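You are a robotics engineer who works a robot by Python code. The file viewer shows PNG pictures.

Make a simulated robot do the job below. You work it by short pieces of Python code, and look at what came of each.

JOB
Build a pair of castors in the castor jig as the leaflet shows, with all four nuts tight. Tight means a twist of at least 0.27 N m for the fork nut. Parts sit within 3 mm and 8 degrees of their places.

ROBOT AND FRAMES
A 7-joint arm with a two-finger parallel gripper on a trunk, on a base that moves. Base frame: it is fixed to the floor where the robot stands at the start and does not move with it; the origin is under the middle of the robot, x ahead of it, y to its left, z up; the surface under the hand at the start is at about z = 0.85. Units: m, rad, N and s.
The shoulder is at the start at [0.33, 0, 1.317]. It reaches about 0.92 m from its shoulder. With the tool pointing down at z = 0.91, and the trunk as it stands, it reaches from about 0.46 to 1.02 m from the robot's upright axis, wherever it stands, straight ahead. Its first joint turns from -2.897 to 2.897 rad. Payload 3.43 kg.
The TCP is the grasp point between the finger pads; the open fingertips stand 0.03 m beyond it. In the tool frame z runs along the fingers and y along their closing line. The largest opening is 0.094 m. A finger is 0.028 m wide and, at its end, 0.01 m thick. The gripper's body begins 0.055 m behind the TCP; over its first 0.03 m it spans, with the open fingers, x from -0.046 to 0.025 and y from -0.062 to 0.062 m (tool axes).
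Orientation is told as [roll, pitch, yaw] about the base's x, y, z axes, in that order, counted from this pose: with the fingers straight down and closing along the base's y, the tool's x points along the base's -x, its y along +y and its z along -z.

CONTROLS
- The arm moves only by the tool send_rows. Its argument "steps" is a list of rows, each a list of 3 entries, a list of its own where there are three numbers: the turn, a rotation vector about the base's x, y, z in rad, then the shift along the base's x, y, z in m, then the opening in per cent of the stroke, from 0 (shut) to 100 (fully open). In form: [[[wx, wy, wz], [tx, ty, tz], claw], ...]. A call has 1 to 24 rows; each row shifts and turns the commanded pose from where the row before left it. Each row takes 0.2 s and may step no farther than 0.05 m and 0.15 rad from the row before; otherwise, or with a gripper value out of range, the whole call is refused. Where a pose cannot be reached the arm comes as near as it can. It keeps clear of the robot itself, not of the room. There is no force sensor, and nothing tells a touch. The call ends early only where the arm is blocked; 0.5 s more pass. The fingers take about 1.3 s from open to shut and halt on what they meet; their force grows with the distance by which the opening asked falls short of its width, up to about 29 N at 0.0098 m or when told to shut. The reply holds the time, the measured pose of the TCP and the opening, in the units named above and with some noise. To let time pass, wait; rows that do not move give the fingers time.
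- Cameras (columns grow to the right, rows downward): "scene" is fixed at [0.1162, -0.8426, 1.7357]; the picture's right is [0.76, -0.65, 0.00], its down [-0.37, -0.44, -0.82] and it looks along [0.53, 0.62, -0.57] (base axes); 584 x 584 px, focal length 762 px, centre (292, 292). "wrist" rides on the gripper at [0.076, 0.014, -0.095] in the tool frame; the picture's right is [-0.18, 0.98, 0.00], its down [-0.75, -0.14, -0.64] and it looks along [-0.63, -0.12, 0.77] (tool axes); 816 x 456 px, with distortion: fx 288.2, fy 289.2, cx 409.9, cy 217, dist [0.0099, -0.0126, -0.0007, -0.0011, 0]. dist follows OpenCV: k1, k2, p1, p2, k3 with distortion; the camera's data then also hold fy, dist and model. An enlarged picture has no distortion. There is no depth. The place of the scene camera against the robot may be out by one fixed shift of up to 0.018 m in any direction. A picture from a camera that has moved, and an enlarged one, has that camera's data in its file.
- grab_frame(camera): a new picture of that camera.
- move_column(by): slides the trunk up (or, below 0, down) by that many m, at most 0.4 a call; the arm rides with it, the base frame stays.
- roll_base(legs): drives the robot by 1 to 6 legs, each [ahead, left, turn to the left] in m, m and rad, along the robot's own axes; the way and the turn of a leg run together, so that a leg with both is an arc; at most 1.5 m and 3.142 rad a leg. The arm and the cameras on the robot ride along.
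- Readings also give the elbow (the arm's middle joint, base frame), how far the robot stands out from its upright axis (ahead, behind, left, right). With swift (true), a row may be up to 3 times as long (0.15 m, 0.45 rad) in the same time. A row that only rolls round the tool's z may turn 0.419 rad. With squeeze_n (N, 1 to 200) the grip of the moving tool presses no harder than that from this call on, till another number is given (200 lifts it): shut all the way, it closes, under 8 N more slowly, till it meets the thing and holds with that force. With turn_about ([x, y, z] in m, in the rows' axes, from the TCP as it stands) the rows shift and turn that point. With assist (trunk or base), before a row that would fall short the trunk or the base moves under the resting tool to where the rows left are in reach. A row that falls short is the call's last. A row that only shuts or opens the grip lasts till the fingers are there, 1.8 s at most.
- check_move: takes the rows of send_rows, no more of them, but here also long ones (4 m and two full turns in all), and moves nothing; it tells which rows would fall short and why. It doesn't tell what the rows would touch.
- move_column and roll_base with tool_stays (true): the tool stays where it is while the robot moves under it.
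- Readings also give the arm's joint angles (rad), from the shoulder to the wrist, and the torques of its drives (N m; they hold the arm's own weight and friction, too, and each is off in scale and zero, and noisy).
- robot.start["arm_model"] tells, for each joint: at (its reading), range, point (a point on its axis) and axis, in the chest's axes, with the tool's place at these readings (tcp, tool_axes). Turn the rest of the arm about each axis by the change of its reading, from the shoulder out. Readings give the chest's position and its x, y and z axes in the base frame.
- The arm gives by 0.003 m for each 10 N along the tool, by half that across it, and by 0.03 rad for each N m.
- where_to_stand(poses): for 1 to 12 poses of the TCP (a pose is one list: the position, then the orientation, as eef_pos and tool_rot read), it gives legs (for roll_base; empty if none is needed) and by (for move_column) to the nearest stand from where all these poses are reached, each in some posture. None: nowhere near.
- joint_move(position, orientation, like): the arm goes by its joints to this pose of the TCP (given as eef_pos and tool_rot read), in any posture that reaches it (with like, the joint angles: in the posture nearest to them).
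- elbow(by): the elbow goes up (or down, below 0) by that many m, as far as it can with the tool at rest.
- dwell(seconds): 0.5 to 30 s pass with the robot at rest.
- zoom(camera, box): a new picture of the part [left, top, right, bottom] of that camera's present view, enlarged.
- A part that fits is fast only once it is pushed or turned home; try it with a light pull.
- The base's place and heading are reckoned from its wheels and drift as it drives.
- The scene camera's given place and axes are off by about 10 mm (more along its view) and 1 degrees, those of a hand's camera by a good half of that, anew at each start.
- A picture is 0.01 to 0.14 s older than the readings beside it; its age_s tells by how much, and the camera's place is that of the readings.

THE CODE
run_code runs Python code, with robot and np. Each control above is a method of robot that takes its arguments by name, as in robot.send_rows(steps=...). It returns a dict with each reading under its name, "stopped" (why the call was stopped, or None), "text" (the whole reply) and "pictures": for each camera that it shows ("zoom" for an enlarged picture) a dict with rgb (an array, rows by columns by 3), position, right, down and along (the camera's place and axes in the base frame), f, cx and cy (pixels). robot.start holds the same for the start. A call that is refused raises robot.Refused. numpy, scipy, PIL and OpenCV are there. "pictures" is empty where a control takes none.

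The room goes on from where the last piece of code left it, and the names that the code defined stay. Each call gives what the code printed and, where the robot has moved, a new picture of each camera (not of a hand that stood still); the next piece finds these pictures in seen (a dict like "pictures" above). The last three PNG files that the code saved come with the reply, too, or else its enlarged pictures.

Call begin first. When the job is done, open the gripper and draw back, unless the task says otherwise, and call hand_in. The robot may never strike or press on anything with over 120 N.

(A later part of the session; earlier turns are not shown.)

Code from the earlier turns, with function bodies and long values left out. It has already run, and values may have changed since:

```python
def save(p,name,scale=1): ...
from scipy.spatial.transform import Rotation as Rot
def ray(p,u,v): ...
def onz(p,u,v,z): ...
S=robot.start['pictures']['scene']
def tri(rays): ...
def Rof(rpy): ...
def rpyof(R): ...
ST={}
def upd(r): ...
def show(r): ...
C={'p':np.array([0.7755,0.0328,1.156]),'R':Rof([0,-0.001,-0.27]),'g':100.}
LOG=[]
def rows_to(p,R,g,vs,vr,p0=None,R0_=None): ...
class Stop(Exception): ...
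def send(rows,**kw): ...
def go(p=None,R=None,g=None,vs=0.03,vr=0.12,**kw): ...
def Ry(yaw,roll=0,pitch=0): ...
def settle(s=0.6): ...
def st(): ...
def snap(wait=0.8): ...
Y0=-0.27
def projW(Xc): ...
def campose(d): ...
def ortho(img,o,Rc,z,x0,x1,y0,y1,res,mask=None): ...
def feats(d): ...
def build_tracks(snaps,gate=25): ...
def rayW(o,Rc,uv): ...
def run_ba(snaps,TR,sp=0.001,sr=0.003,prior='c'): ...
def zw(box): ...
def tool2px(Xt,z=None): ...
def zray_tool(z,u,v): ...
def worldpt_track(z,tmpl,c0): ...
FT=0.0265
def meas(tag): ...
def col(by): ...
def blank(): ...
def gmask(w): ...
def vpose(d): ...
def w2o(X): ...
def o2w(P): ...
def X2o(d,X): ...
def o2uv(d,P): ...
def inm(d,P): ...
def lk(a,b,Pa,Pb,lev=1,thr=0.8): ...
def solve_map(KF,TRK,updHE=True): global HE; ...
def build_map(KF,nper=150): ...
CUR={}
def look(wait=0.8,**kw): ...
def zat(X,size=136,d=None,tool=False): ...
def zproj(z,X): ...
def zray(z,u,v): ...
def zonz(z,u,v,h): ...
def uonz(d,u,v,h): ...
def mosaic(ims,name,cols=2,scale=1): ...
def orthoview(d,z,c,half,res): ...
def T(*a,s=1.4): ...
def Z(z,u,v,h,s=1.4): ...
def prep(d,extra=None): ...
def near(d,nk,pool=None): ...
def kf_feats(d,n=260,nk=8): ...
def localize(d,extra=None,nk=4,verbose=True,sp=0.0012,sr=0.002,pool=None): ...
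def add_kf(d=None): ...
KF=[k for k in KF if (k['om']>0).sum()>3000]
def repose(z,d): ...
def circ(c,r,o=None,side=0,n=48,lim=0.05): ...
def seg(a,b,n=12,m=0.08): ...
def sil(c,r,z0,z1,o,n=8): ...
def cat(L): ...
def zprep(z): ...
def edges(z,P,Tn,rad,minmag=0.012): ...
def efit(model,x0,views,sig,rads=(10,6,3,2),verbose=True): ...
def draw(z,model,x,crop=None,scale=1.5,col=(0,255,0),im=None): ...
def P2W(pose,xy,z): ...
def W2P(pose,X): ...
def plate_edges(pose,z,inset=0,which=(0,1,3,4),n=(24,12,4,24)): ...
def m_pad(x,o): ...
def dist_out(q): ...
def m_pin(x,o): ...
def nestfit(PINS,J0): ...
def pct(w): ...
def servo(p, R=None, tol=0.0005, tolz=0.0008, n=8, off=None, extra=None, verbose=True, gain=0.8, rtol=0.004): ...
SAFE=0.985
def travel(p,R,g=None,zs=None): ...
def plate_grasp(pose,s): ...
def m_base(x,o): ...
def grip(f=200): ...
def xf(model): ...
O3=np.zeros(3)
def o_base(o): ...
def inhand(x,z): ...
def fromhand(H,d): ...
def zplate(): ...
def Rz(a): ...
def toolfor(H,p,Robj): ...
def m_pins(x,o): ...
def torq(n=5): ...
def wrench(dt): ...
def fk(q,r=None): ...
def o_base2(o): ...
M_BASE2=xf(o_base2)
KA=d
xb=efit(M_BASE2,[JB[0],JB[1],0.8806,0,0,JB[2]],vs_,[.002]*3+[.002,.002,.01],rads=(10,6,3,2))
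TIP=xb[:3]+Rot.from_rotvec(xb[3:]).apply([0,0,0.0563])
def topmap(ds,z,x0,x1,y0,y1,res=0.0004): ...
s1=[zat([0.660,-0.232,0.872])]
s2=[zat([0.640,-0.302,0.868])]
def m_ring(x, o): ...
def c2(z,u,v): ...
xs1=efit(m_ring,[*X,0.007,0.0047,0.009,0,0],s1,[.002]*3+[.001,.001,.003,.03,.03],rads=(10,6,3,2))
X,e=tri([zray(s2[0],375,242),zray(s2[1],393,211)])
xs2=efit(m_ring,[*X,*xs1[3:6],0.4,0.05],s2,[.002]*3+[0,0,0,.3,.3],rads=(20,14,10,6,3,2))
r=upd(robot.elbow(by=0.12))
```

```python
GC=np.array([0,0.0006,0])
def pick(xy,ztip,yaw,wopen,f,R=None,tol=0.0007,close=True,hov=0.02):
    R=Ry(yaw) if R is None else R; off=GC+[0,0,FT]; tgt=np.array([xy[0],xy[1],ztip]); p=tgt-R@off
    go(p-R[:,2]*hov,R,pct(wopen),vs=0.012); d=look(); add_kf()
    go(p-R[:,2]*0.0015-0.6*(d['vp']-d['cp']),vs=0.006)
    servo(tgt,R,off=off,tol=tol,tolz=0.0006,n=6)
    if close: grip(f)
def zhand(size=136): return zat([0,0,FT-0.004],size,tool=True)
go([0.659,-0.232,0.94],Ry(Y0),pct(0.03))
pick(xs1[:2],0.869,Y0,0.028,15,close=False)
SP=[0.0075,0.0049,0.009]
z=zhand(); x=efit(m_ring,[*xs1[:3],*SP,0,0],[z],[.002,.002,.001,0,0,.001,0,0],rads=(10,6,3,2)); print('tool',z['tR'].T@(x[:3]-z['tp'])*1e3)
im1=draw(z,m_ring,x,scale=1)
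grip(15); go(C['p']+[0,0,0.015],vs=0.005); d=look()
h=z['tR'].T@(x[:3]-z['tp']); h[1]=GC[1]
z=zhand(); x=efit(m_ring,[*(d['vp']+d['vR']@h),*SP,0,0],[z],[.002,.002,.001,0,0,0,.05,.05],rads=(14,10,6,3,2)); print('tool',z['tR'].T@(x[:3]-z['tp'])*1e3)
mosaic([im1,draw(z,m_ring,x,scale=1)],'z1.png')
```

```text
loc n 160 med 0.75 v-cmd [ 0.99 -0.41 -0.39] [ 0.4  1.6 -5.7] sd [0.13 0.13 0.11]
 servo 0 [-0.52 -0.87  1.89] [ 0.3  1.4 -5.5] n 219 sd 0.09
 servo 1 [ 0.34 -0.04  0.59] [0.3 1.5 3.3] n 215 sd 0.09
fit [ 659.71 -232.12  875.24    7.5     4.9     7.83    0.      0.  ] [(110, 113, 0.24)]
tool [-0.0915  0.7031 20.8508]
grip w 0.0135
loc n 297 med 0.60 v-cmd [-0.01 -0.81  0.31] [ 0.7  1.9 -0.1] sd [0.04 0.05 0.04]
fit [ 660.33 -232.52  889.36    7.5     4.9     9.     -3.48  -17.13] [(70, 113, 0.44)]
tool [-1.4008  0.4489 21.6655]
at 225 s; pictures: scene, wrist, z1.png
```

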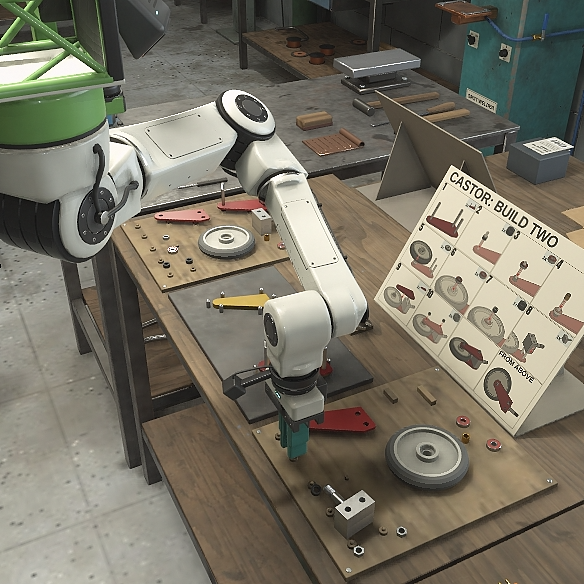

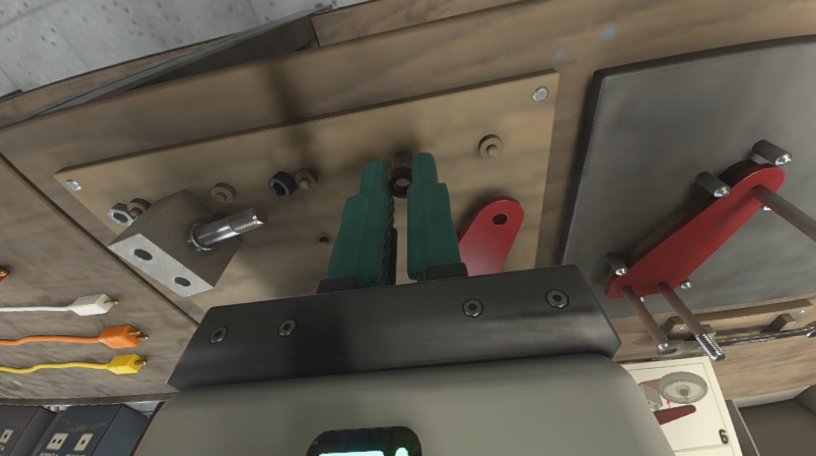

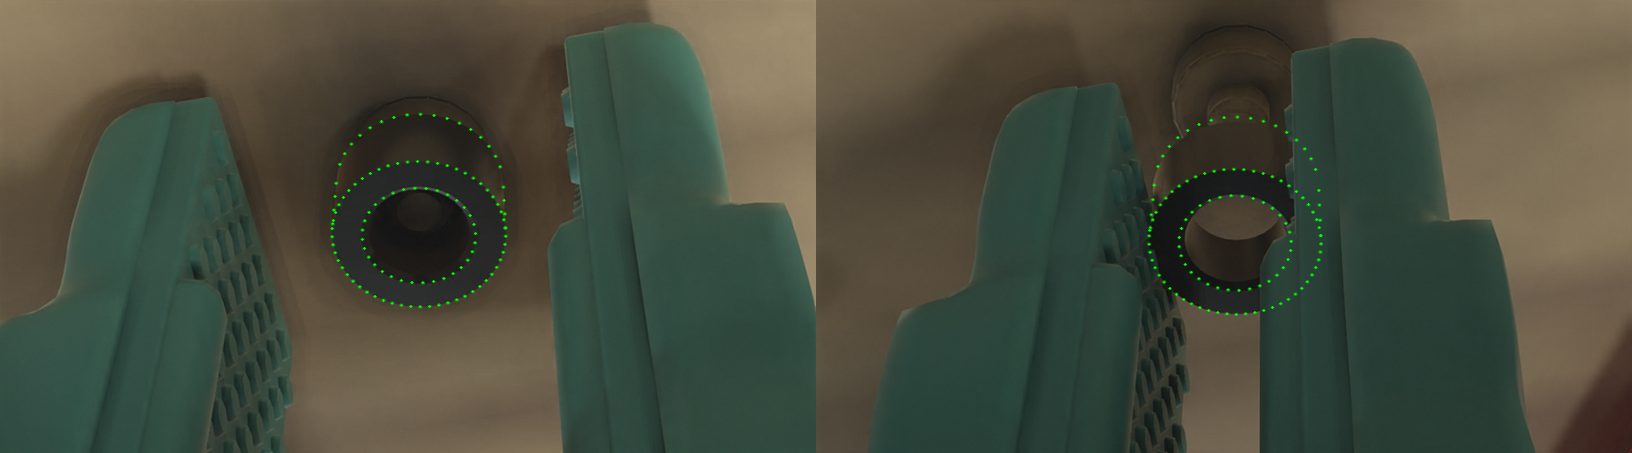

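```python
SP=[0.0075,0.0049,0.008]
def ringhand(h,dims,sz=0.0004,rads=(8,5,3,2),tilt=0.05,model=None):
    d=CUR['d']; z=zhand(); model=model or m_ring
    x=efit(model,[*(d['vp']+d['vR']@h),*dims,0,0],[z],[.002,.002,sz,0,0,0,tilt,tilt],rads=rads,verbose=True)
    h2=z['tR'].T@(x[:3]-z['tp']); print('  in hand',(h2*1e3).round(2),'tilt',x[6:].round(3)); return h2,x,z
h=np.array([-0.0009,0.0005,0.02085])
h,x,z=ringhand(h,SP,sz=0.0002)
def over(tip,hb,R,gap=0.0025):
    p=np.array(tip)+[0,0,gap]-R@hb
    travel(p+[0,0,0.012],R,zs=max(SAFE,p[2]+0.012)); go(p,R,vs=0.005)
    return p
hb=h+[0,0,0.008]
over(TIP,hb,Ry(Y0))
servo(TIP+[0,0,0.002],Ry(Y0),off=hb,tol=0.00035,tolz=0.001,n=10)
h2,x,z=ringhand(h,SP,sz=0.0002)
z2=zat([*TIP[:2],0.91],200)
mosaic([draw(z,m_ring,x,scale=1),draw(z2,M_BASE2,xb,scale=1)],'z1.png')
```

```text
fit [ 659.9  -232.26  890.11    7.5     4.9     8.     -7.22   -4.77] [(72, 113, 0.39)]
  in hand [-0.91  0.59 20.92] tilt [-0.007 -0.005]
 servo 0 [-0.32 -1.28  0.72] [ 2.2  2.3 -4.8] n 275 sd 0.07
 servo 1 [-0.28  0.2   0.38] [2.3 2.4 4.1] n 257 sd 0.07
fit [757.15 -51.54 947.82   7.5    4.9    8.     9.1   -2.05] [(61, 113, 0.45)]
  in hand [-1.01  0.48 21.  ] tilt [ 0.009 -0.002]
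at 231 s; pictures: scene, wrist, z1.png
```

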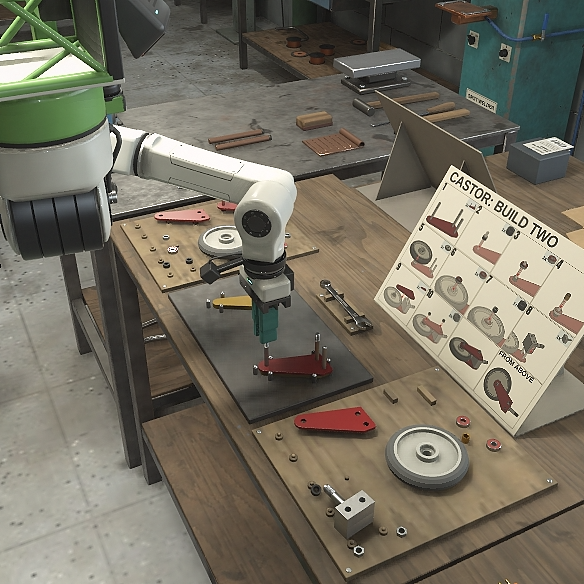

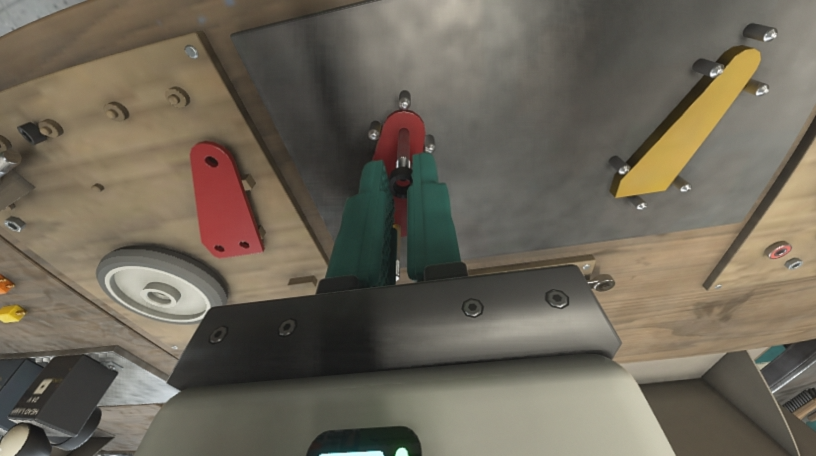

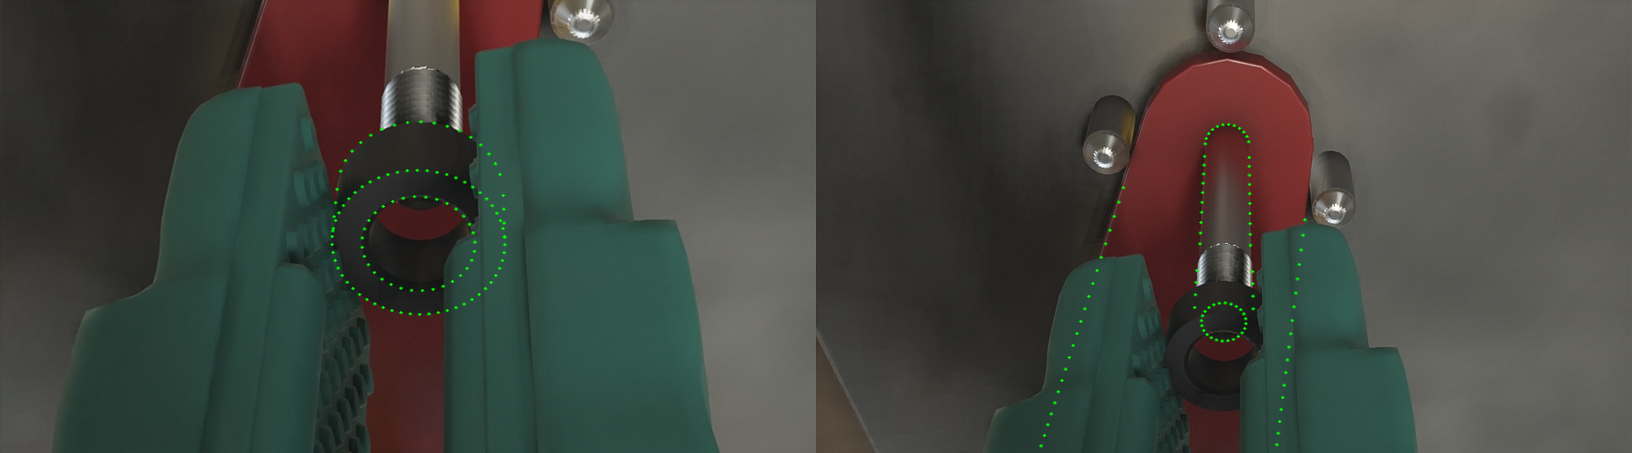

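```python
def descend(off,zend,xy=None,step=0.0015,fmax=10,T0=None,corr=0.0,verbose=True,nt=2,extra=None):
    # lowers until the tool point 'off' is at zend (by the localiser) or the upward force passes fmax
    if T0 is None: T0=torq(4)
    d=CUR['d']; Fz=0
    for i in range(60):
        X=d['vp']+d['vR']@off
        if X[2]<zend+0.0004: return True,T0
        dz=min(step,max(X[2]-zend,0.0006)); c=np.zeros(2) if xy is None else -corr*(X[:2]-xy)
        go(C['p']+[c[0],c[1],-dz],vs=0.002); t=torq(nt); d=look(0,verbose=False,extra=extra); Wr=wrench(t-T0); X=d['vp']+d['vR']@off
        if verbose: print('  at',((X-[*(xy if xy is not None else (0,0)),0])*1e3).round(2),'lag %.2f'%((d['vp']-d['cp'])[2]*1e3),'F',Wr[:3].round(1),'w',ST['w'])
        if Wr[2]>fmax: return False,T0
    return False,T0
ok,T0=descend(hb,TIP[2]-0.007,TIP[:2]); print(ok)
h2,x,z=ringhand(h,SP,sz=0.0005)
save(draw(z,m_ring,x,scale=1),'z1.png')
```

```text
at [ -0.12   0.31 938.59] lag 0.65 F [-0.7  0.1  0.1] w 0.0135
  at [  0.03   0.36 937.24] lag 0.80 F [-0.9  0.2 -0.1] w 0.0135
  at [  0.2    0.46 935.9 ] lag 0.95 F [-1.1 -0.1 -0.5] w 0.0135
  at [  0.35   0.52 934.56] lag 1.12 F [-0.2 -0.5  1.6] w 0.0135
  at [ -0.02  -0.18 932.61] lag 0.67 F [-0.4 -0.1  0.9] w 0.0135
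  at [  0.39   0.09 930.9 ] lag 0.46 F [-0.2  0.6  0.5] w 0.0135
True
fit [757.92 -51.74 938.68   7.5    4.9    8.    20.54   1.75] [(61, 113, 0.37)]
  in hand [-1.12  0.42 21.14] tilt [0.021 0.002]
at 242 s; pictures: scene, wrist, z1.png
```

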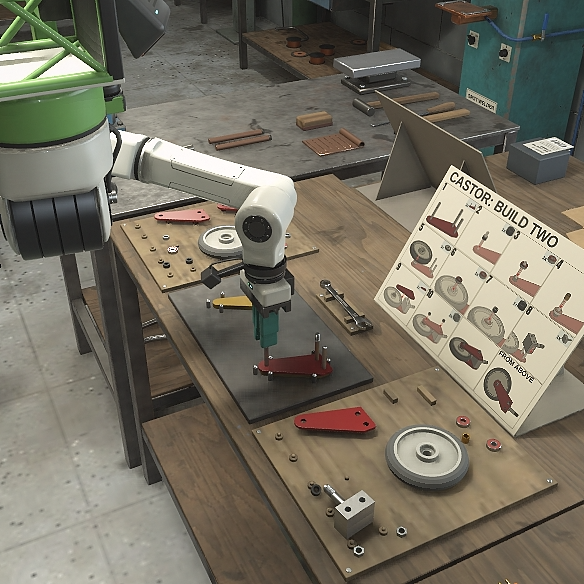

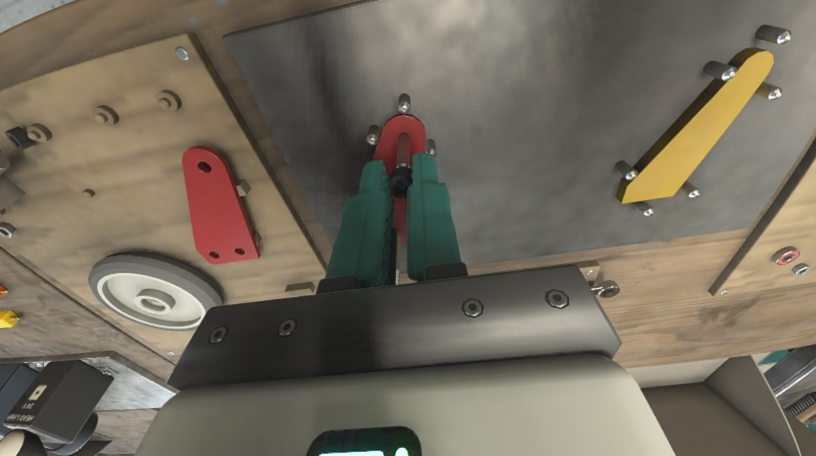

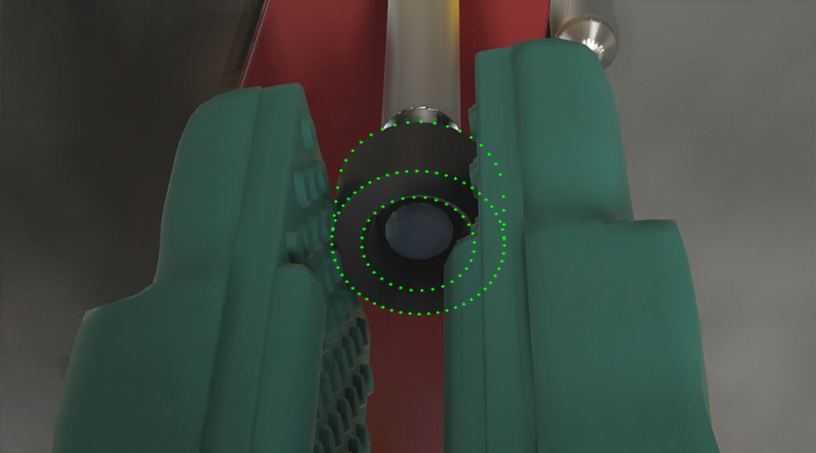

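```python
ok,T0=descend(hb,0.8828,TIP[:2],step=0.006,corr=0.5,nt=1); print(ok)
def release(w,up=None,vs=0.008):
    go(g=pct(w),squeeze_n=200); settle(0.5)
    if up: go([C['p'][0],C['p'][1],up],vs=vs)
if ok:
    release(0.021,0.972); d=look()
    z=zat([*TIP[:2],0.895])
    x=efit(m_ring,[*TIP[:2],0.889,*SP,0,0],[z],[.0004,.0004,.003,0,0,0,0,0],rads=(10,6,3,2))
    save(draw(z,m_ring,x,scale=1),'z1.png')
```

```text
at [  0.49  -0.09 924.67] lag 0.22 F [ 1.1 -0.1 -1.2] w 0.0135
  at [ -0.21   0.11 918.69] lag 0.25 F [ 2.4 -1.3 -1.8] w 0.0135
  at [ -0.85  -0.04 912.94] lag 0.49 F [ 3.1 -0.4  0.4] w 0.0135
  at [  0.29  -0.19 906.77] lag 0.33 F [ 0.7  0.  -0.9] w 0.0135
  at [  0.6   0.1 900.8] lag 0.36 F [ 2.5 -0.2 -0.7] w 0.0135
  at [ -0.16   0.3  895.46] lag 1.01 F [ 2.7 -0.9 -1.2] w 0.0135
  at [ -0.18  -0.23 889.64] lag 1.19 F [ 0.9  0.2 -0.4] w 0.0135
  at [  0.05   0.47 883.18] lag 0.74 F [ 1.3  0.2 -3.8] w 0.0135
True
loc n 261 med 0.29 v-cmd [ 0.51 -1.32  0.56] [2.  2.4 0.7] sd [0.07 0.06 0.03]
fit [757.5  -51.16 887.24   7.5    4.9    8.     0.     0.  ] [(95, 113, 0.24)]
at 262 s; pictures: scene, wrist, z1.png
```

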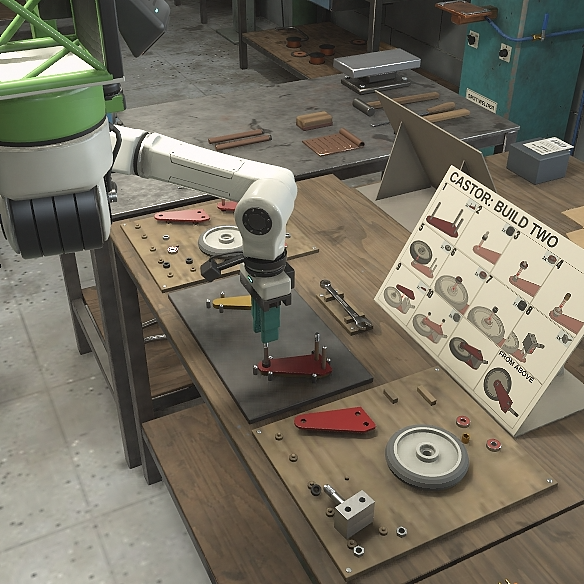

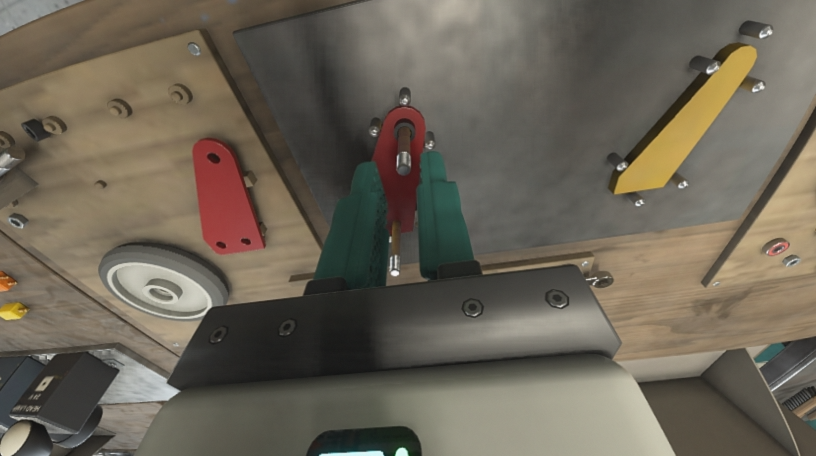

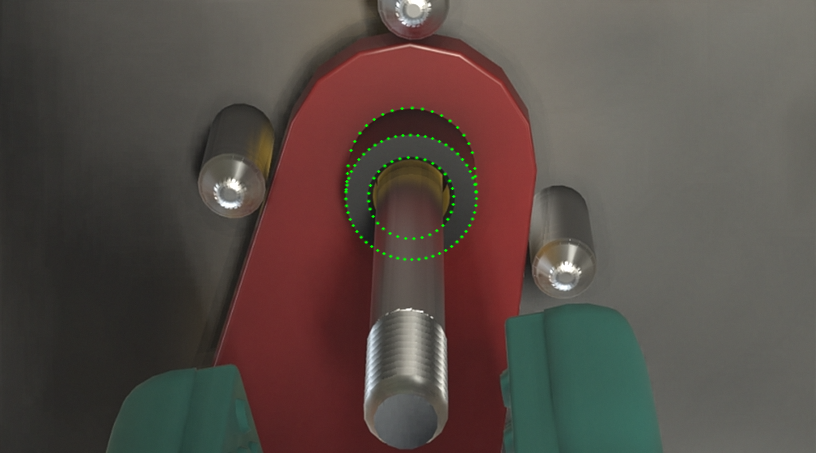

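```python
travel([0.885,-0.375,0.985],Ry(Y0),100); go([0.885,-0.375,0.945],vs=0.015); d=look(); add_kf()
PT=dict(b1=[0.913,-0.354,0.869],b2=[0.908,-0.417,0.869],sl=[0.885,-0.381,0.872])
ZV={k:[zat(v)] for k,v in PT.items()}; ZV['wh']=[zat([0.806,-0.372,0.885],200)]
go([0.865,-0.365,0.95],Ry(Y0-1.0),vs=0.015); d=look(); add_kf()
for k,v in PT.items(): ZV[k].append(zat(v))
ZV['wh'].append(zat([0.806,-0.372,0.885],200))
mosaic([z['rgb'][:,180:636] for k in PT for z in ZV[k]],'z1.png',3); mosaic(ZV['wh'],'z2.png'); st()
```

```text
loc n 135 med 1.32 v-cmd [-1.85 -1.07  2.  ] [-1.   0.3 -0.4] sd [0.2  0.27 0.2 ]
loc n 52 med 0.64 v-cmd [-1.12 -0.87  0.35] [-2.3  1.8 -2.2] sd [0.3  0.33 0.42]
t 271.1 cmd [ 0.865 -0.365  0.95 ] [ 0.    0.   -1.27] | read-cmd mm [-1.5 -1.3  1.1] [-0.003  0.002 -0.002] w 0.0938 q [-0.471, 1.33, 1.712, 1.4, -1.354, -1.395, 0.037] lim None
at 271 s; pictures: scene, wrist, z1.png, z2.png
```

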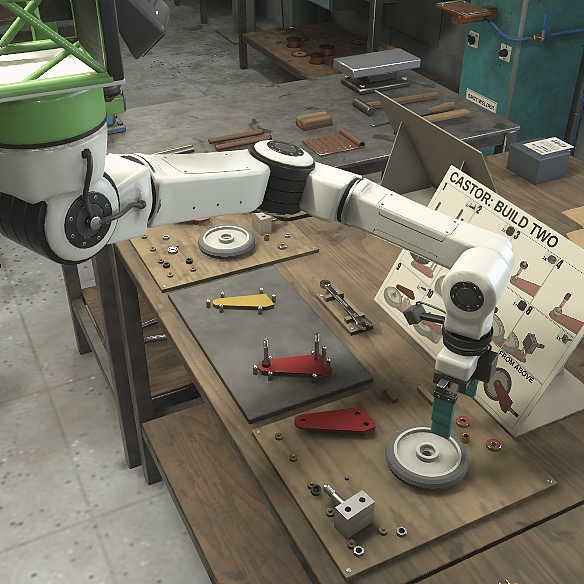

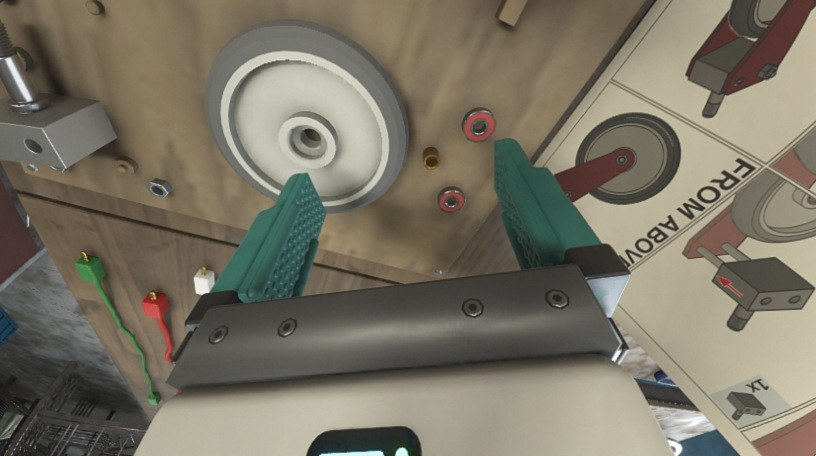

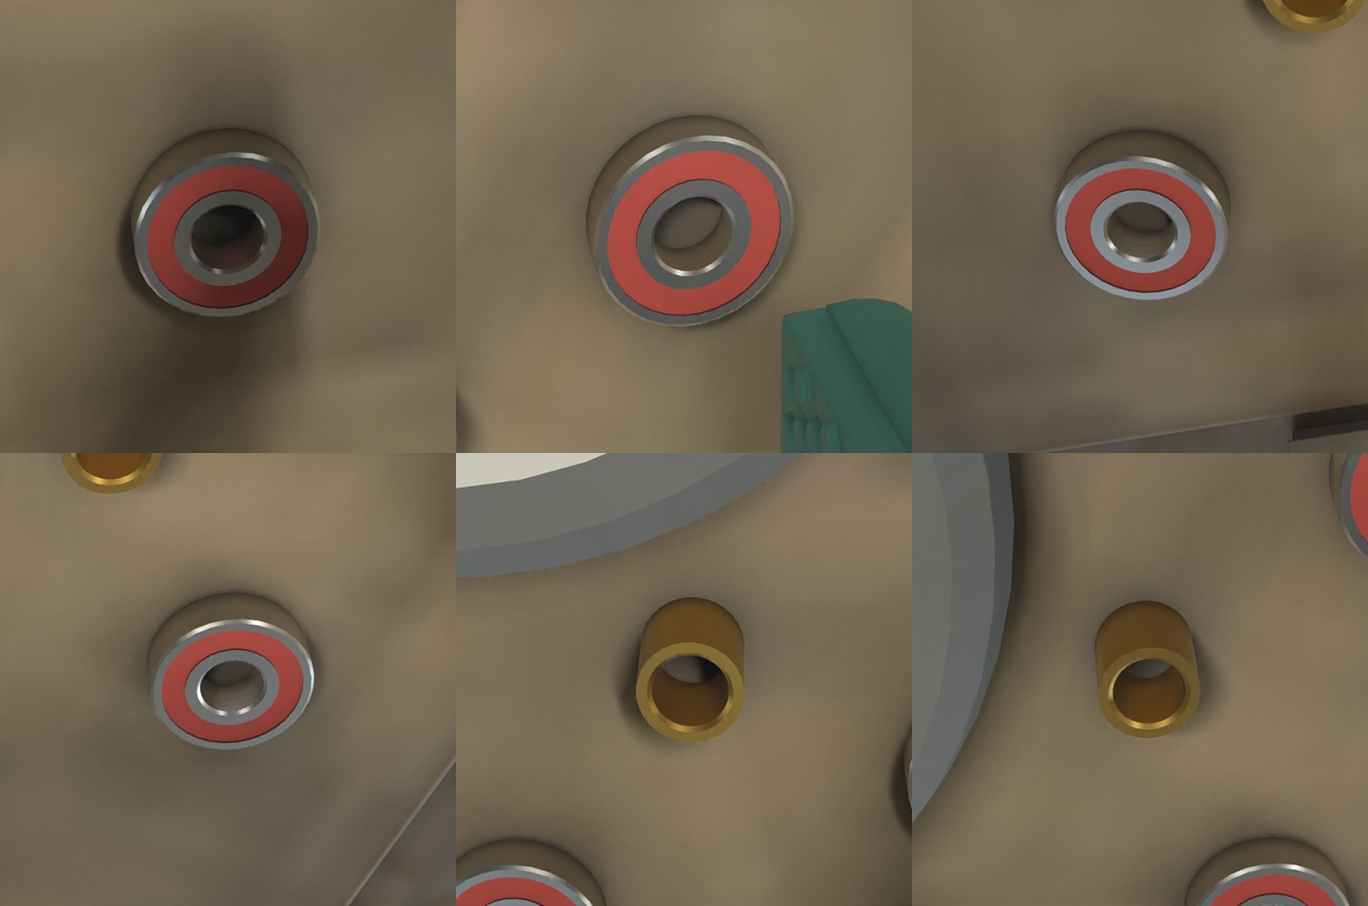

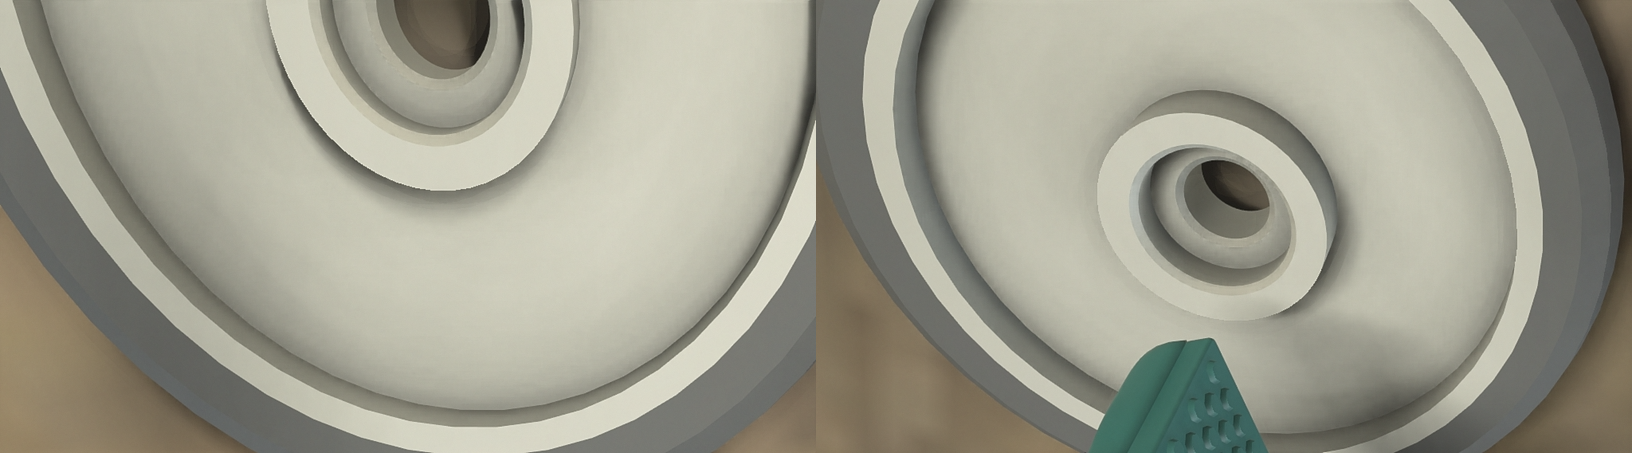

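```python
def m_brg(x,o):
    R=Rot.from_rotvec([x[6],x[7],0]).as_matrix(); ol=(o-x[:3])@R
    P,Tn,w=cat([circ(O3,x[3],n=56),circ(O3,x[4],n=40),circ([0,0,-x[5]],0.011,ol,1,n=40,lim=0.25)])
    return P@R.T+x[:3],Tn@R.T,w
XP={}; ims=[]
for k,uv,m,dm in (('b1',((407,236),(417,233)),m_brg,[0.0096,0.0063,0.007]),('b2',((408,229),(413,233)),m_brg,[0.0096,0.0063,0.007]),('sl',((414,239),(416,239)),m_ring,[0.006,0.0049,0.012])):
    X,e=tri([zray(z,*u) for z,u in zip(ZV[k],uv)]); print(k,X*1e3,e[0]*1e3)
    XP[k]=efit(m,[*X,*dm,0,0],ZV[k],[.002]*3+[.0005,.0005,.003,0,0],rads=(6,4,3,2))
    ims+=[draw(z,m,XP[k],crop=400) for z in ZV[k]]
mosaic(ims,'z1.png',3)
def m_wheel(x,o):
    # cx,cy,z hub top,Rhub,Rchamfer,dz rim,Rrim in,Rrim out,hub height
    return cat([circ(x[:3],x[3],n=60),circ(x[:3],x[4],n=40),circ([x[0],x[1],x[2]+x[5]],x[6],n=80),circ([x[0],x[1],x[2]+x[5]],x[7],n=80),circ([x[0],x[1],x[2]-x[8]],x[3],o,1,n=40,lim=0.3)])
z=ZV['wh'][1]
for h_ in (0.884,0.888,0.892): print(zonz(z,402,217,h_)*1e3,zonz(ZV['wh'][0],420,190,h_)*1e3,zonz(ZV['wh'][0],266,0,h_)*1e3,zonz(ZV['wh'][0],573,0,h_)*1e3)
c=zonz(z,402,217,0.888)
xw=efit(m_wheel,[*c,0.017,0.0125,-0.002,0.046,0.050,0.009],ZV['wh'],[.003]*3+[.002,.002,.003,.003,.003,.003],rads=(30,20,12,6,3,2))
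mosaic([draw(z,m_wheel,xw,scale=1,col=(255,0,0)) for z in ZV['wh']],'z2.png')
```

```text
b1 [ 913.594  -354.1878  869.7905] 0.060469760094455954
fit [ 913.52 -354.22  870.53    9.47    6.24    6.44    0.      0.  ] [(112, 113, 0.19), (113, 113, 0.19)]
b2 [ 908.5487 -417.5639  869.0038] 0.1914860473498279
fit [ 908.19 -417.15  870.19    9.46    6.28    6.6     0.      0.  ] [(113, 113, 0.34), (113, 113, 0.4)]
sl [ 885.3888 -380.6204  875.0638] 0.02868861189082275
fit [ 885.48 -380.72  875.09    5.96    4.75   11.74    0.      0.  ] [(111, 113, 0.5), (108, 113, 0.4)]
[ 804.9086 -370.9616  884.    ] [ 819.7761 -380.3672  884.    ] [ 796.3661 -385.1354  884.    ] [ 811.6543 -353.6578  884.    ]
[ 806.1522 -368.8733  888.    ] [ 819.5317 -379.3138  888.    ] [ 796.6842 -383.9674  888.    ] [ 811.605  -353.2463  888.    ]
[ 807.3958 -366.785   892.    ] [ 819.2873 -378.2604  892.    ] [ 797.0024 -382.7994  892.    ] [ 811.5558 -352.8347  892.    ]
fit [ 805.65 -369.28  889.13   16.88   10.88   -2.     45.69   49.7     8.92] [(124, 276, 0.46), (201, 276, 0.26)]
at 271 s; pictures: z1.png, z2.png
```

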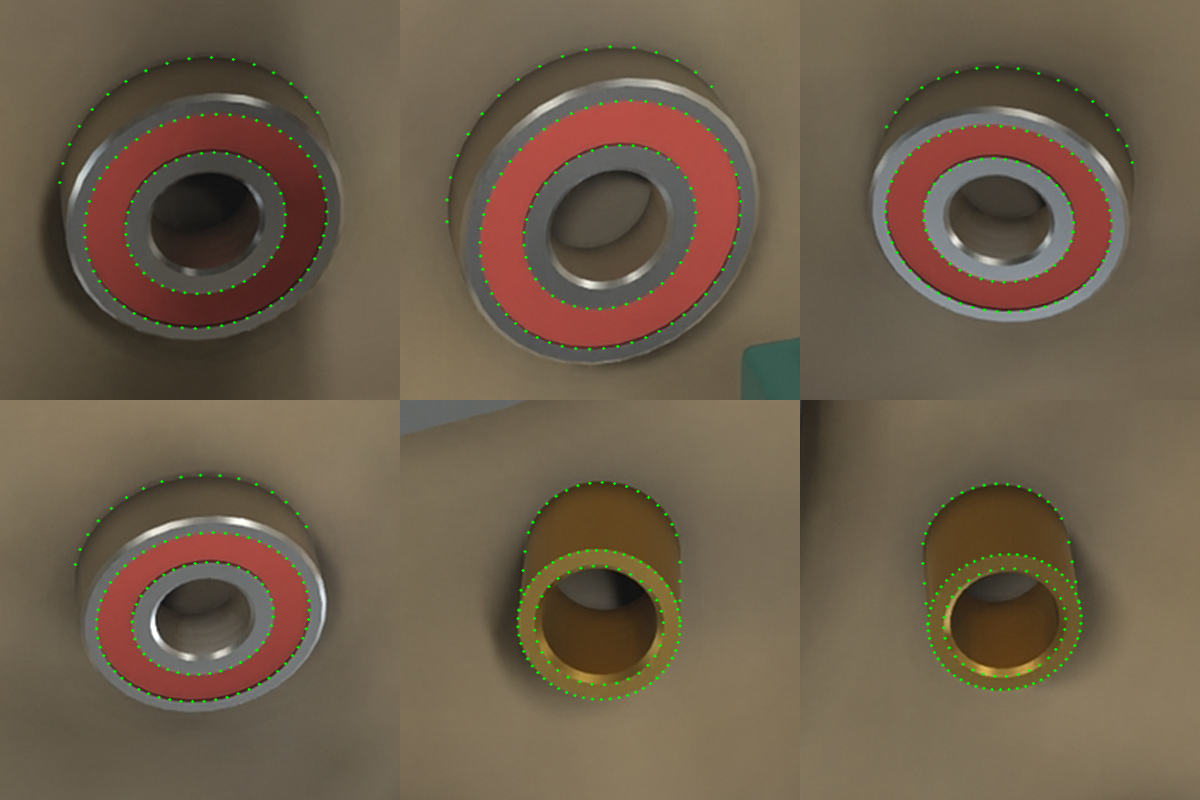

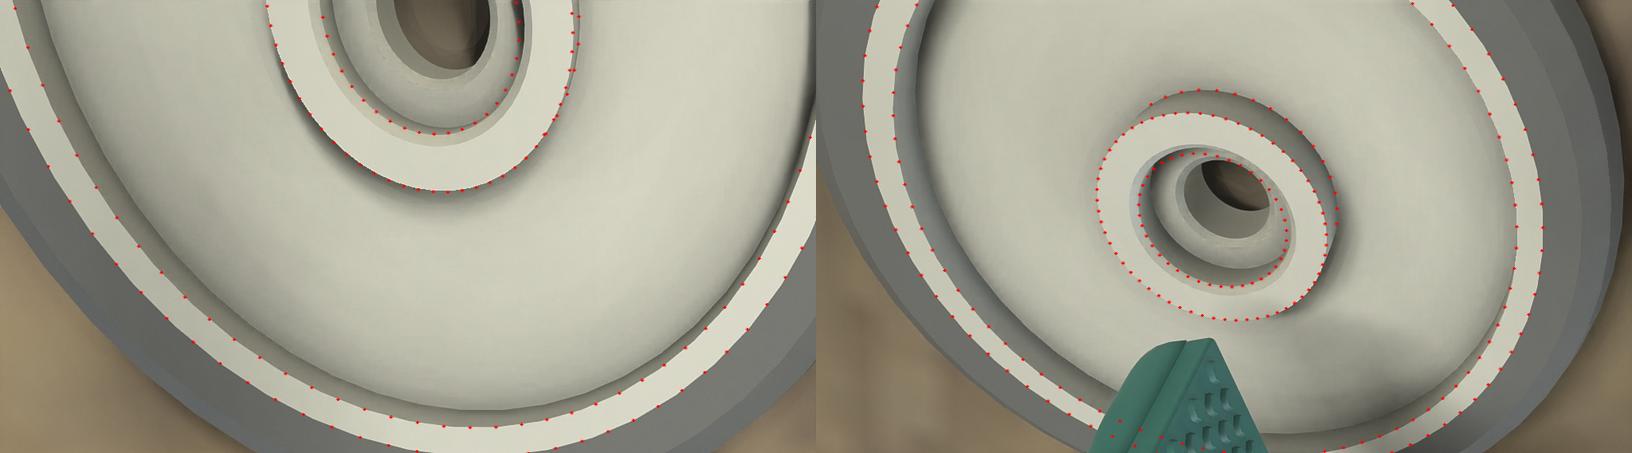

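```python
nT=np.array([np.cos(-0.268),np.sin(-0.268),0]); tT=np.array([-nT[1],nT[0],0])
b=onz(S,375,300,0.86); o,dd=ray(S,452,165); top=o+dd*((b-o)@tT)/(dd@tT); print('leaflet',b@nT,top@nT,top[2],'edge',np.array([1.0302,-0.1623,0])@nT,np.array([0.9591,-0.4336,0])@nT)
BD=[0.00947,0.00626,0.0066]
def fetch_ring(X,model,dims,grab,yaw,wopen,f,hov=0.025,R=None):
    # X: centre of the top face; grab: how far the fingertips go below the top face
    X=np.array(X,float); R=Ry(yaw) if R is None else R; off=GC+[0,0,FT]
    p=X-[0,0,grab]-R@off
    travel(p+[0,0,0.05],R,pct(wopen)); go(p+[0,0,hov],vs=0.012); d=look(); add_kf()
    z=zat(X); x=efit(model,[*X,*dims,0,0],[z],[.003,.003,.0004,0,0,0,0,0],rads=(20,12,6,3,2)); im0=draw(z,model,x,crop=450,scale=1)
    if np.linalg.norm(x[:2]-X[:2])>0.0025: save(im0,'z1.png'); raise Stop('part is not where expected')
    X=x[:3]; tgt=X-[0,0,grab]; p=tgt-R@off
    go(p+[0,0,0.002]-0.6*(d['vp']-d['cp']),vs=0.006)
    servo(tgt,R,off=off,tol=0.0007,tolz=0.0006,n=6)
    z=zhand(); x=efit(model,[*X,*dims,0,0],[z],[.002,.002,.0003,0,0,0,0,0],rads=(10,6,3,2)); h=z['tR'].T@(x[:3]-z['tp']); print('before grip',(h*1e3).round(2))
    im1=draw(z,model,x,crop=450,scale=1)
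    grip(f); go(C['p']+[0,0,0.015],vs=0.005); look(verbose=False)
    h[1]=GC[1]; h,x,z=ringhand(h,dims,sz=0.0004,rads=(14,10,6,3,2),model=model)
    mosaic([im0,im1,draw(z,model,x,crop=450,scale=1)],'z1.png',3)
    return h
h=fetch_ring(XP['b1'][:3],m_brg,BD,0.005,Y0+0.25,0.031,15)
```

```text
leaflet 1.0030194406878725 1.1479350371031276 1.1225604196293948 edge 1.0364019505382203 1.0396811999752806
loc n 162 med 1.02 v-cmd [-0.82 -2.31  1.85] [-0.2  5.9 -5.9] sd [0.11 0.13 0.09]
fit [ 913.44 -354.21  870.43    9.47    6.26    6.6     0.      0.  ] [(113, 113, 0.14)]
 servo 0 [-0.5  -1.28  2.46] [ 0.   5.4 -5.6] n 186 sd 0.09
 servo 1 [-0.15 -0.01  0.39] [-0.  -1.5 -0.5] n 182 sd 0.08
fit [ 913.43 -354.21  870.23    9.47    6.26    6.6     0.      0.  ] [(112, 112, 0.2)]
before grip [-0.14  0.61 22.09]
grip w 0.0208
fit [ 913.66 -353.72  884.71    9.47    6.26    6.6    -0.35   -5.57] [(103, 112, 0.22)]
  in hand [-0.15  0.6  21.96] tilt [-0.    -0.006]
at 284 s; pictures: scene, wrist, z1.png
```

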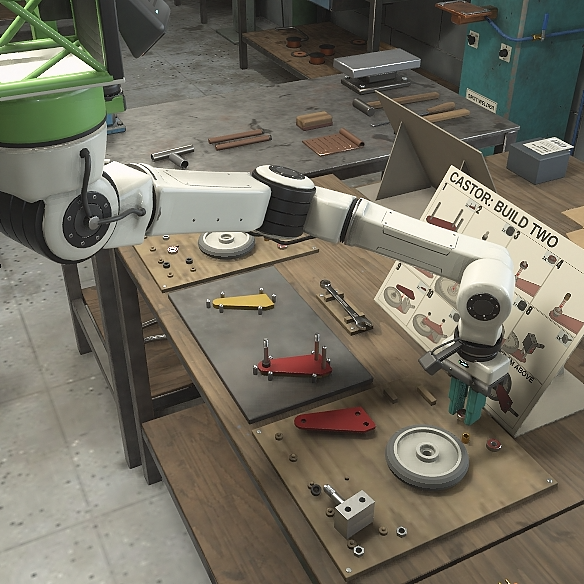

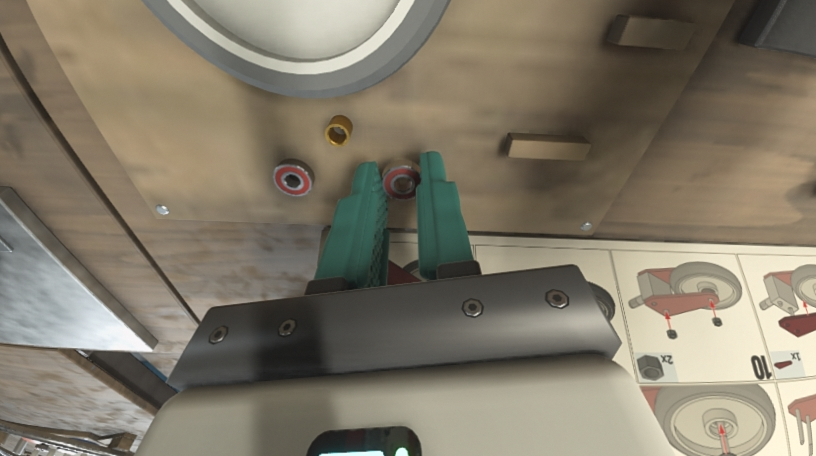

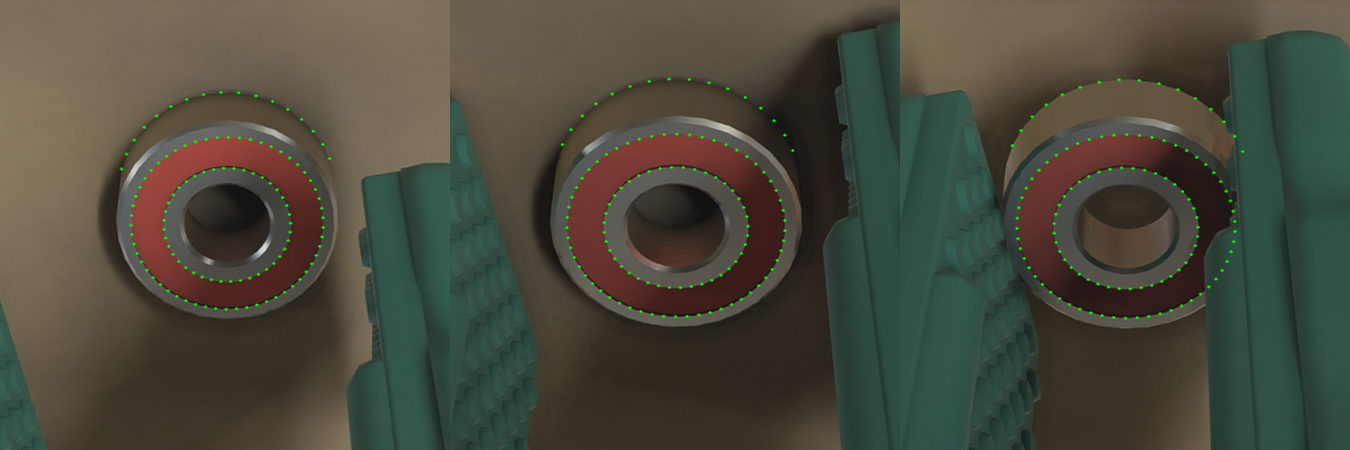

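```python
def m_stud(x,o): return cat([circ(x[:3],0.003,n=32),sil(x[:2],0.004,x[2]-0.013,x[2]-0.002,o,6),sil(x[:2],0.00375,x[2]-x[3],x[2]-0.017,o,8)])
def start_on(h,model,dims,height,tip,yaw=None,depth=0.006,vis=0.03,fmax=10):
    R=Ry(Y0 if yaw is None else yaw); hb=h+[0,0,height]
    over(tip,hb,R); look(verbose=False)
    h,x,z=ringhand(h,dims,sz=0.0001,model=model); hb=h+[0,0,height]
    servo(tip+[0,0,0.002],R,off=hb,tol=0.00035,tolz=0.001,n=12)
    z=zhand(); im0=draw(z,m_stud,[*tip,vis],scale=1)
    ok,T0=descend(hb,tip[2]-depth,tip[:2],fmax=fmax,corr=0.3); print('ok',ok)
    h2,x,z=ringhand(h,dims,sz=0.0006,model=model)
    mosaic([im0,draw(z,m_stud,[*tip,vis],scale=1,im=draw(z,model,x,scale=1),col=(255,0,255))],'z1.png')
    return ok and abs(h2[2]-h[2])<0.001,h,hb,T0
ok,h,hb,T0=start_on(h,m_brg,BD,0.007,TIP)
```

```text
fit [756.09 -53.51 949.19   9.47   6.26   6.6   -0.24  -5.9 ] [(102, 113, 0.23)]
  in hand [-0.16  0.61 21.95] tilt [-0.    -0.006]
 servo 0 [-1.24 -1.9   2.7 ] [-0.1 -1.3 -1.4] n 271 sd 0.07
 servo 1 [-0.04 -0.71  1.11] [ 0.  -1.5 -1.3] n 275 sd 0.07
 servo 2 [-0.61  0.02 -0.24] [-0.1 -1.3 -1.4] n 259 sd 0.07
 servo 3 [ 0.31 -0.58 -0.61] [-0.2 -1.3 -1.4] n 273 sd 0.07
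 servo 4 [1.12 0.23 0.04] [-0.1 -1.4 -1.4] n 266 sd 0.07
 servo 5 [ 0.49  0.92 -0.32] [-0.1 -1.3 -1.4] n 260 sd 0.07
 servo 6 [ 0.82 -0.46 -0.09] [-0.  -1.5 -1.4] n 280 sd 0.07
 servo 7 [-0.4   0.21  0.42] [ 0.  -1.5 -1.4] n 275 sd 0.07
 servo 8 [-0.4   0.21  0.4 ] [-0.  -1.5 -1.4] n 270 sd 0.07
 servo 9 [-0.63 -0.38 -0.34] [-0.2 -1.4 -1.4] n 265 sd 0.07
 servo 10 [0.15 0.41 0.31] [ 0.  -1.5 -1.3] n 267 sd 0.07
 servo 11 [0.15 0.4  0.3 ] [-0.  -1.5 -1.3] n 275 sd 0.07
 servo 12 [-0.37 -0.3  -0.07] [-0.2 -1.4 -1.5] n 264 sd 0.07
  at [ -0.2   -0.22 938.08] lag 2.12 F [ 0.2  0.1 -2.2] w 0.0208
  at [  0.12  -0.08 936.06] lag 1.60 F [-0.4  0.2 -1.6] w 0.0208
  at [  0.31   0.06 934.7 ] lag 1.74 F [ 0.7  1.6 -0.9] w 0.0208
  at [ -0.16  -0.63 933.33] lag 1.87 F [ 0.6  1.8 -0.5] w 0.0208
  at [ -0.04  -0.56 932.  ] lag 2.03 F [ 0.2  1.1 -2.2] w 0.0208
  at [ -0.24   0.2  931.17] lag 1.81 F [ 0.   0.8 -0.3] w 0.0208
ok True
fit [757.1  -51.3  938.23   9.47   6.26   6.6    1.64  -1.34] [(102, 113, 0.2)]
  in hand [-0.14  0.69 21.9 ] tilt [ 0.002 -0.001]
at 315 s; pictures: scene, wrist, z1.png
```

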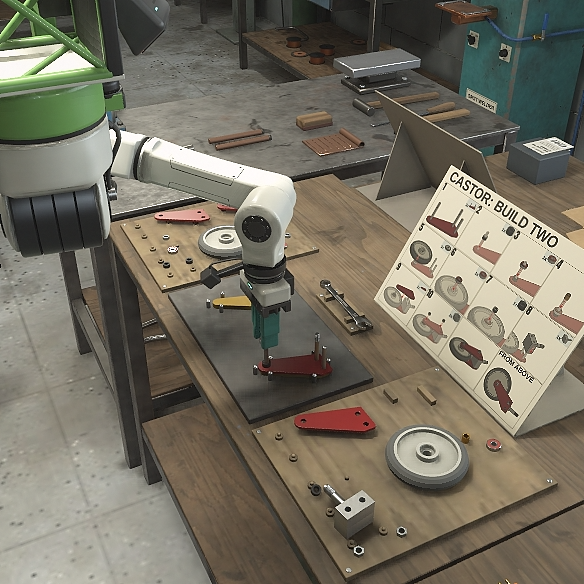

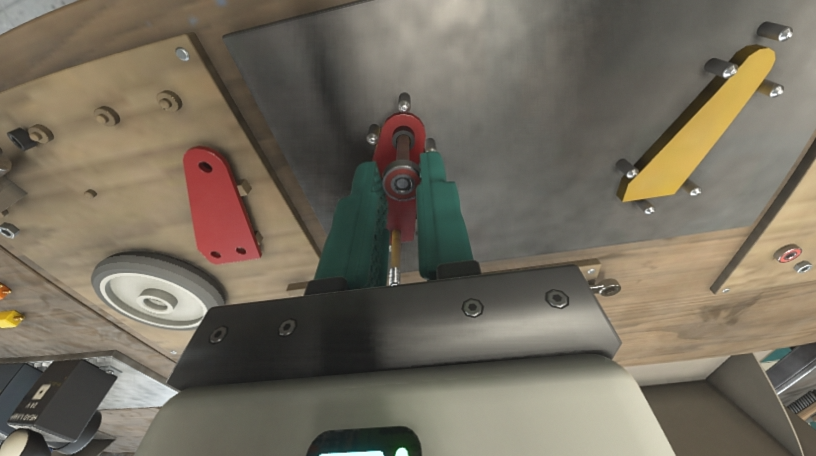

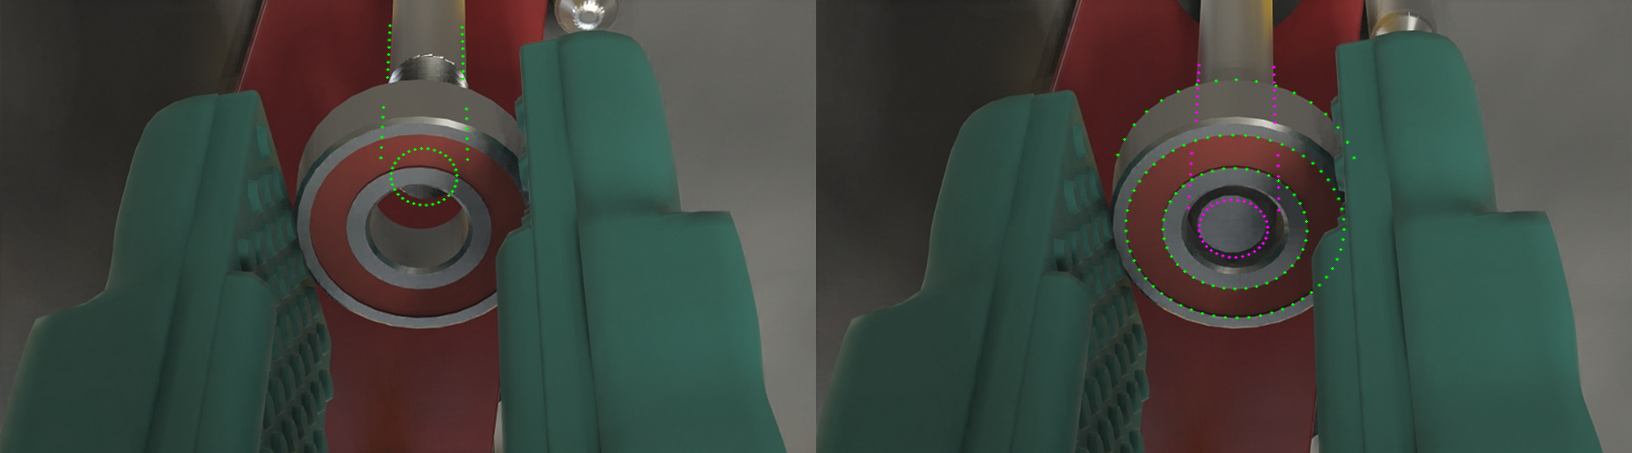

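```python
def restud(vis=0.03):
    global TIP
    go([TIP[0],TIP[1],0.974],Ry(Y0)); d=look(); z=zat(TIP-[0,0,0.02])
    x=efit(m_stud,[*TIP,vis],[z],[.001,.001,.0001,0],rads=(10,6,3,2)); TIP=x[:3].copy(); return z,x
ok,T0=descend(hb,0.8895,TIP[:2],step=0.006,corr=0.5,nt=1); print(ok)
release(0.028,0.972); z,x=restud(0.035)
x2=efit(m_brg,[*TIP[:2],0.896,*BD,0,0],[z],[.0003,.0003,.003,0,0,0,0,0],rads=(10,6,3,2))
save(draw(z,m_stud,x,scale=1,im=draw(z,m_brg,x2,scale=1),col=(255,0,255)),'z0.png')
SL=[0.006,0.00475,0.012]
v=XP['sl'][:2]-xw[:2]; print('sleeve-wheel',np.linalg.norm(v),np.arctan2(v[1],v[0]))
```

```text
at [  0.13   0.27 925.46] lag 2.10 F [ 1.8 -0.5  0.1] w 0.0208
  at [ -0.81  -0.37 919.41] lag 2.04 F [-1.8  0.3 -0.3] w 0.0208
  at [ -0.14  -0.09 913.41] lag 2.04 F [0.2 0.8 1.6] w 0.0208
  at [  0.26   0.1  907.98] lag 2.61 F [-2.4  1.4 -0.2] w 0.0208
  at [  0.78   0.35 902.31] lag 2.94 F [ 0.5  1.9 -1.6] w 0.0208
  at [  0.13   0.63 895.23] lag 1.87 F [-0.6  2.7 -1.1] w 0.0208
  at [ -0.19   0.13 889.45] lag 1.82 F [-0.5  0.4 -1.5] w 0.0208
True
loc n 255 med 0.28 v-cmd [-1.28 -1.06  1.12] [-0.5 -1.8 -1.3] sd [0.07 0.06 0.03]
fit [756.79 -51.24 937.51  35.  ] [(60, 60, 0.45)]
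fit [757.27 -51.26 895.4    9.47   6.26   6.6    0.     0.  ] [(99, 113, 0.15)]
sleeve-wheel 0.08065372465666684 -0.14242556753251268
at 332 s; pictures: scene, wrist, z0.png
```

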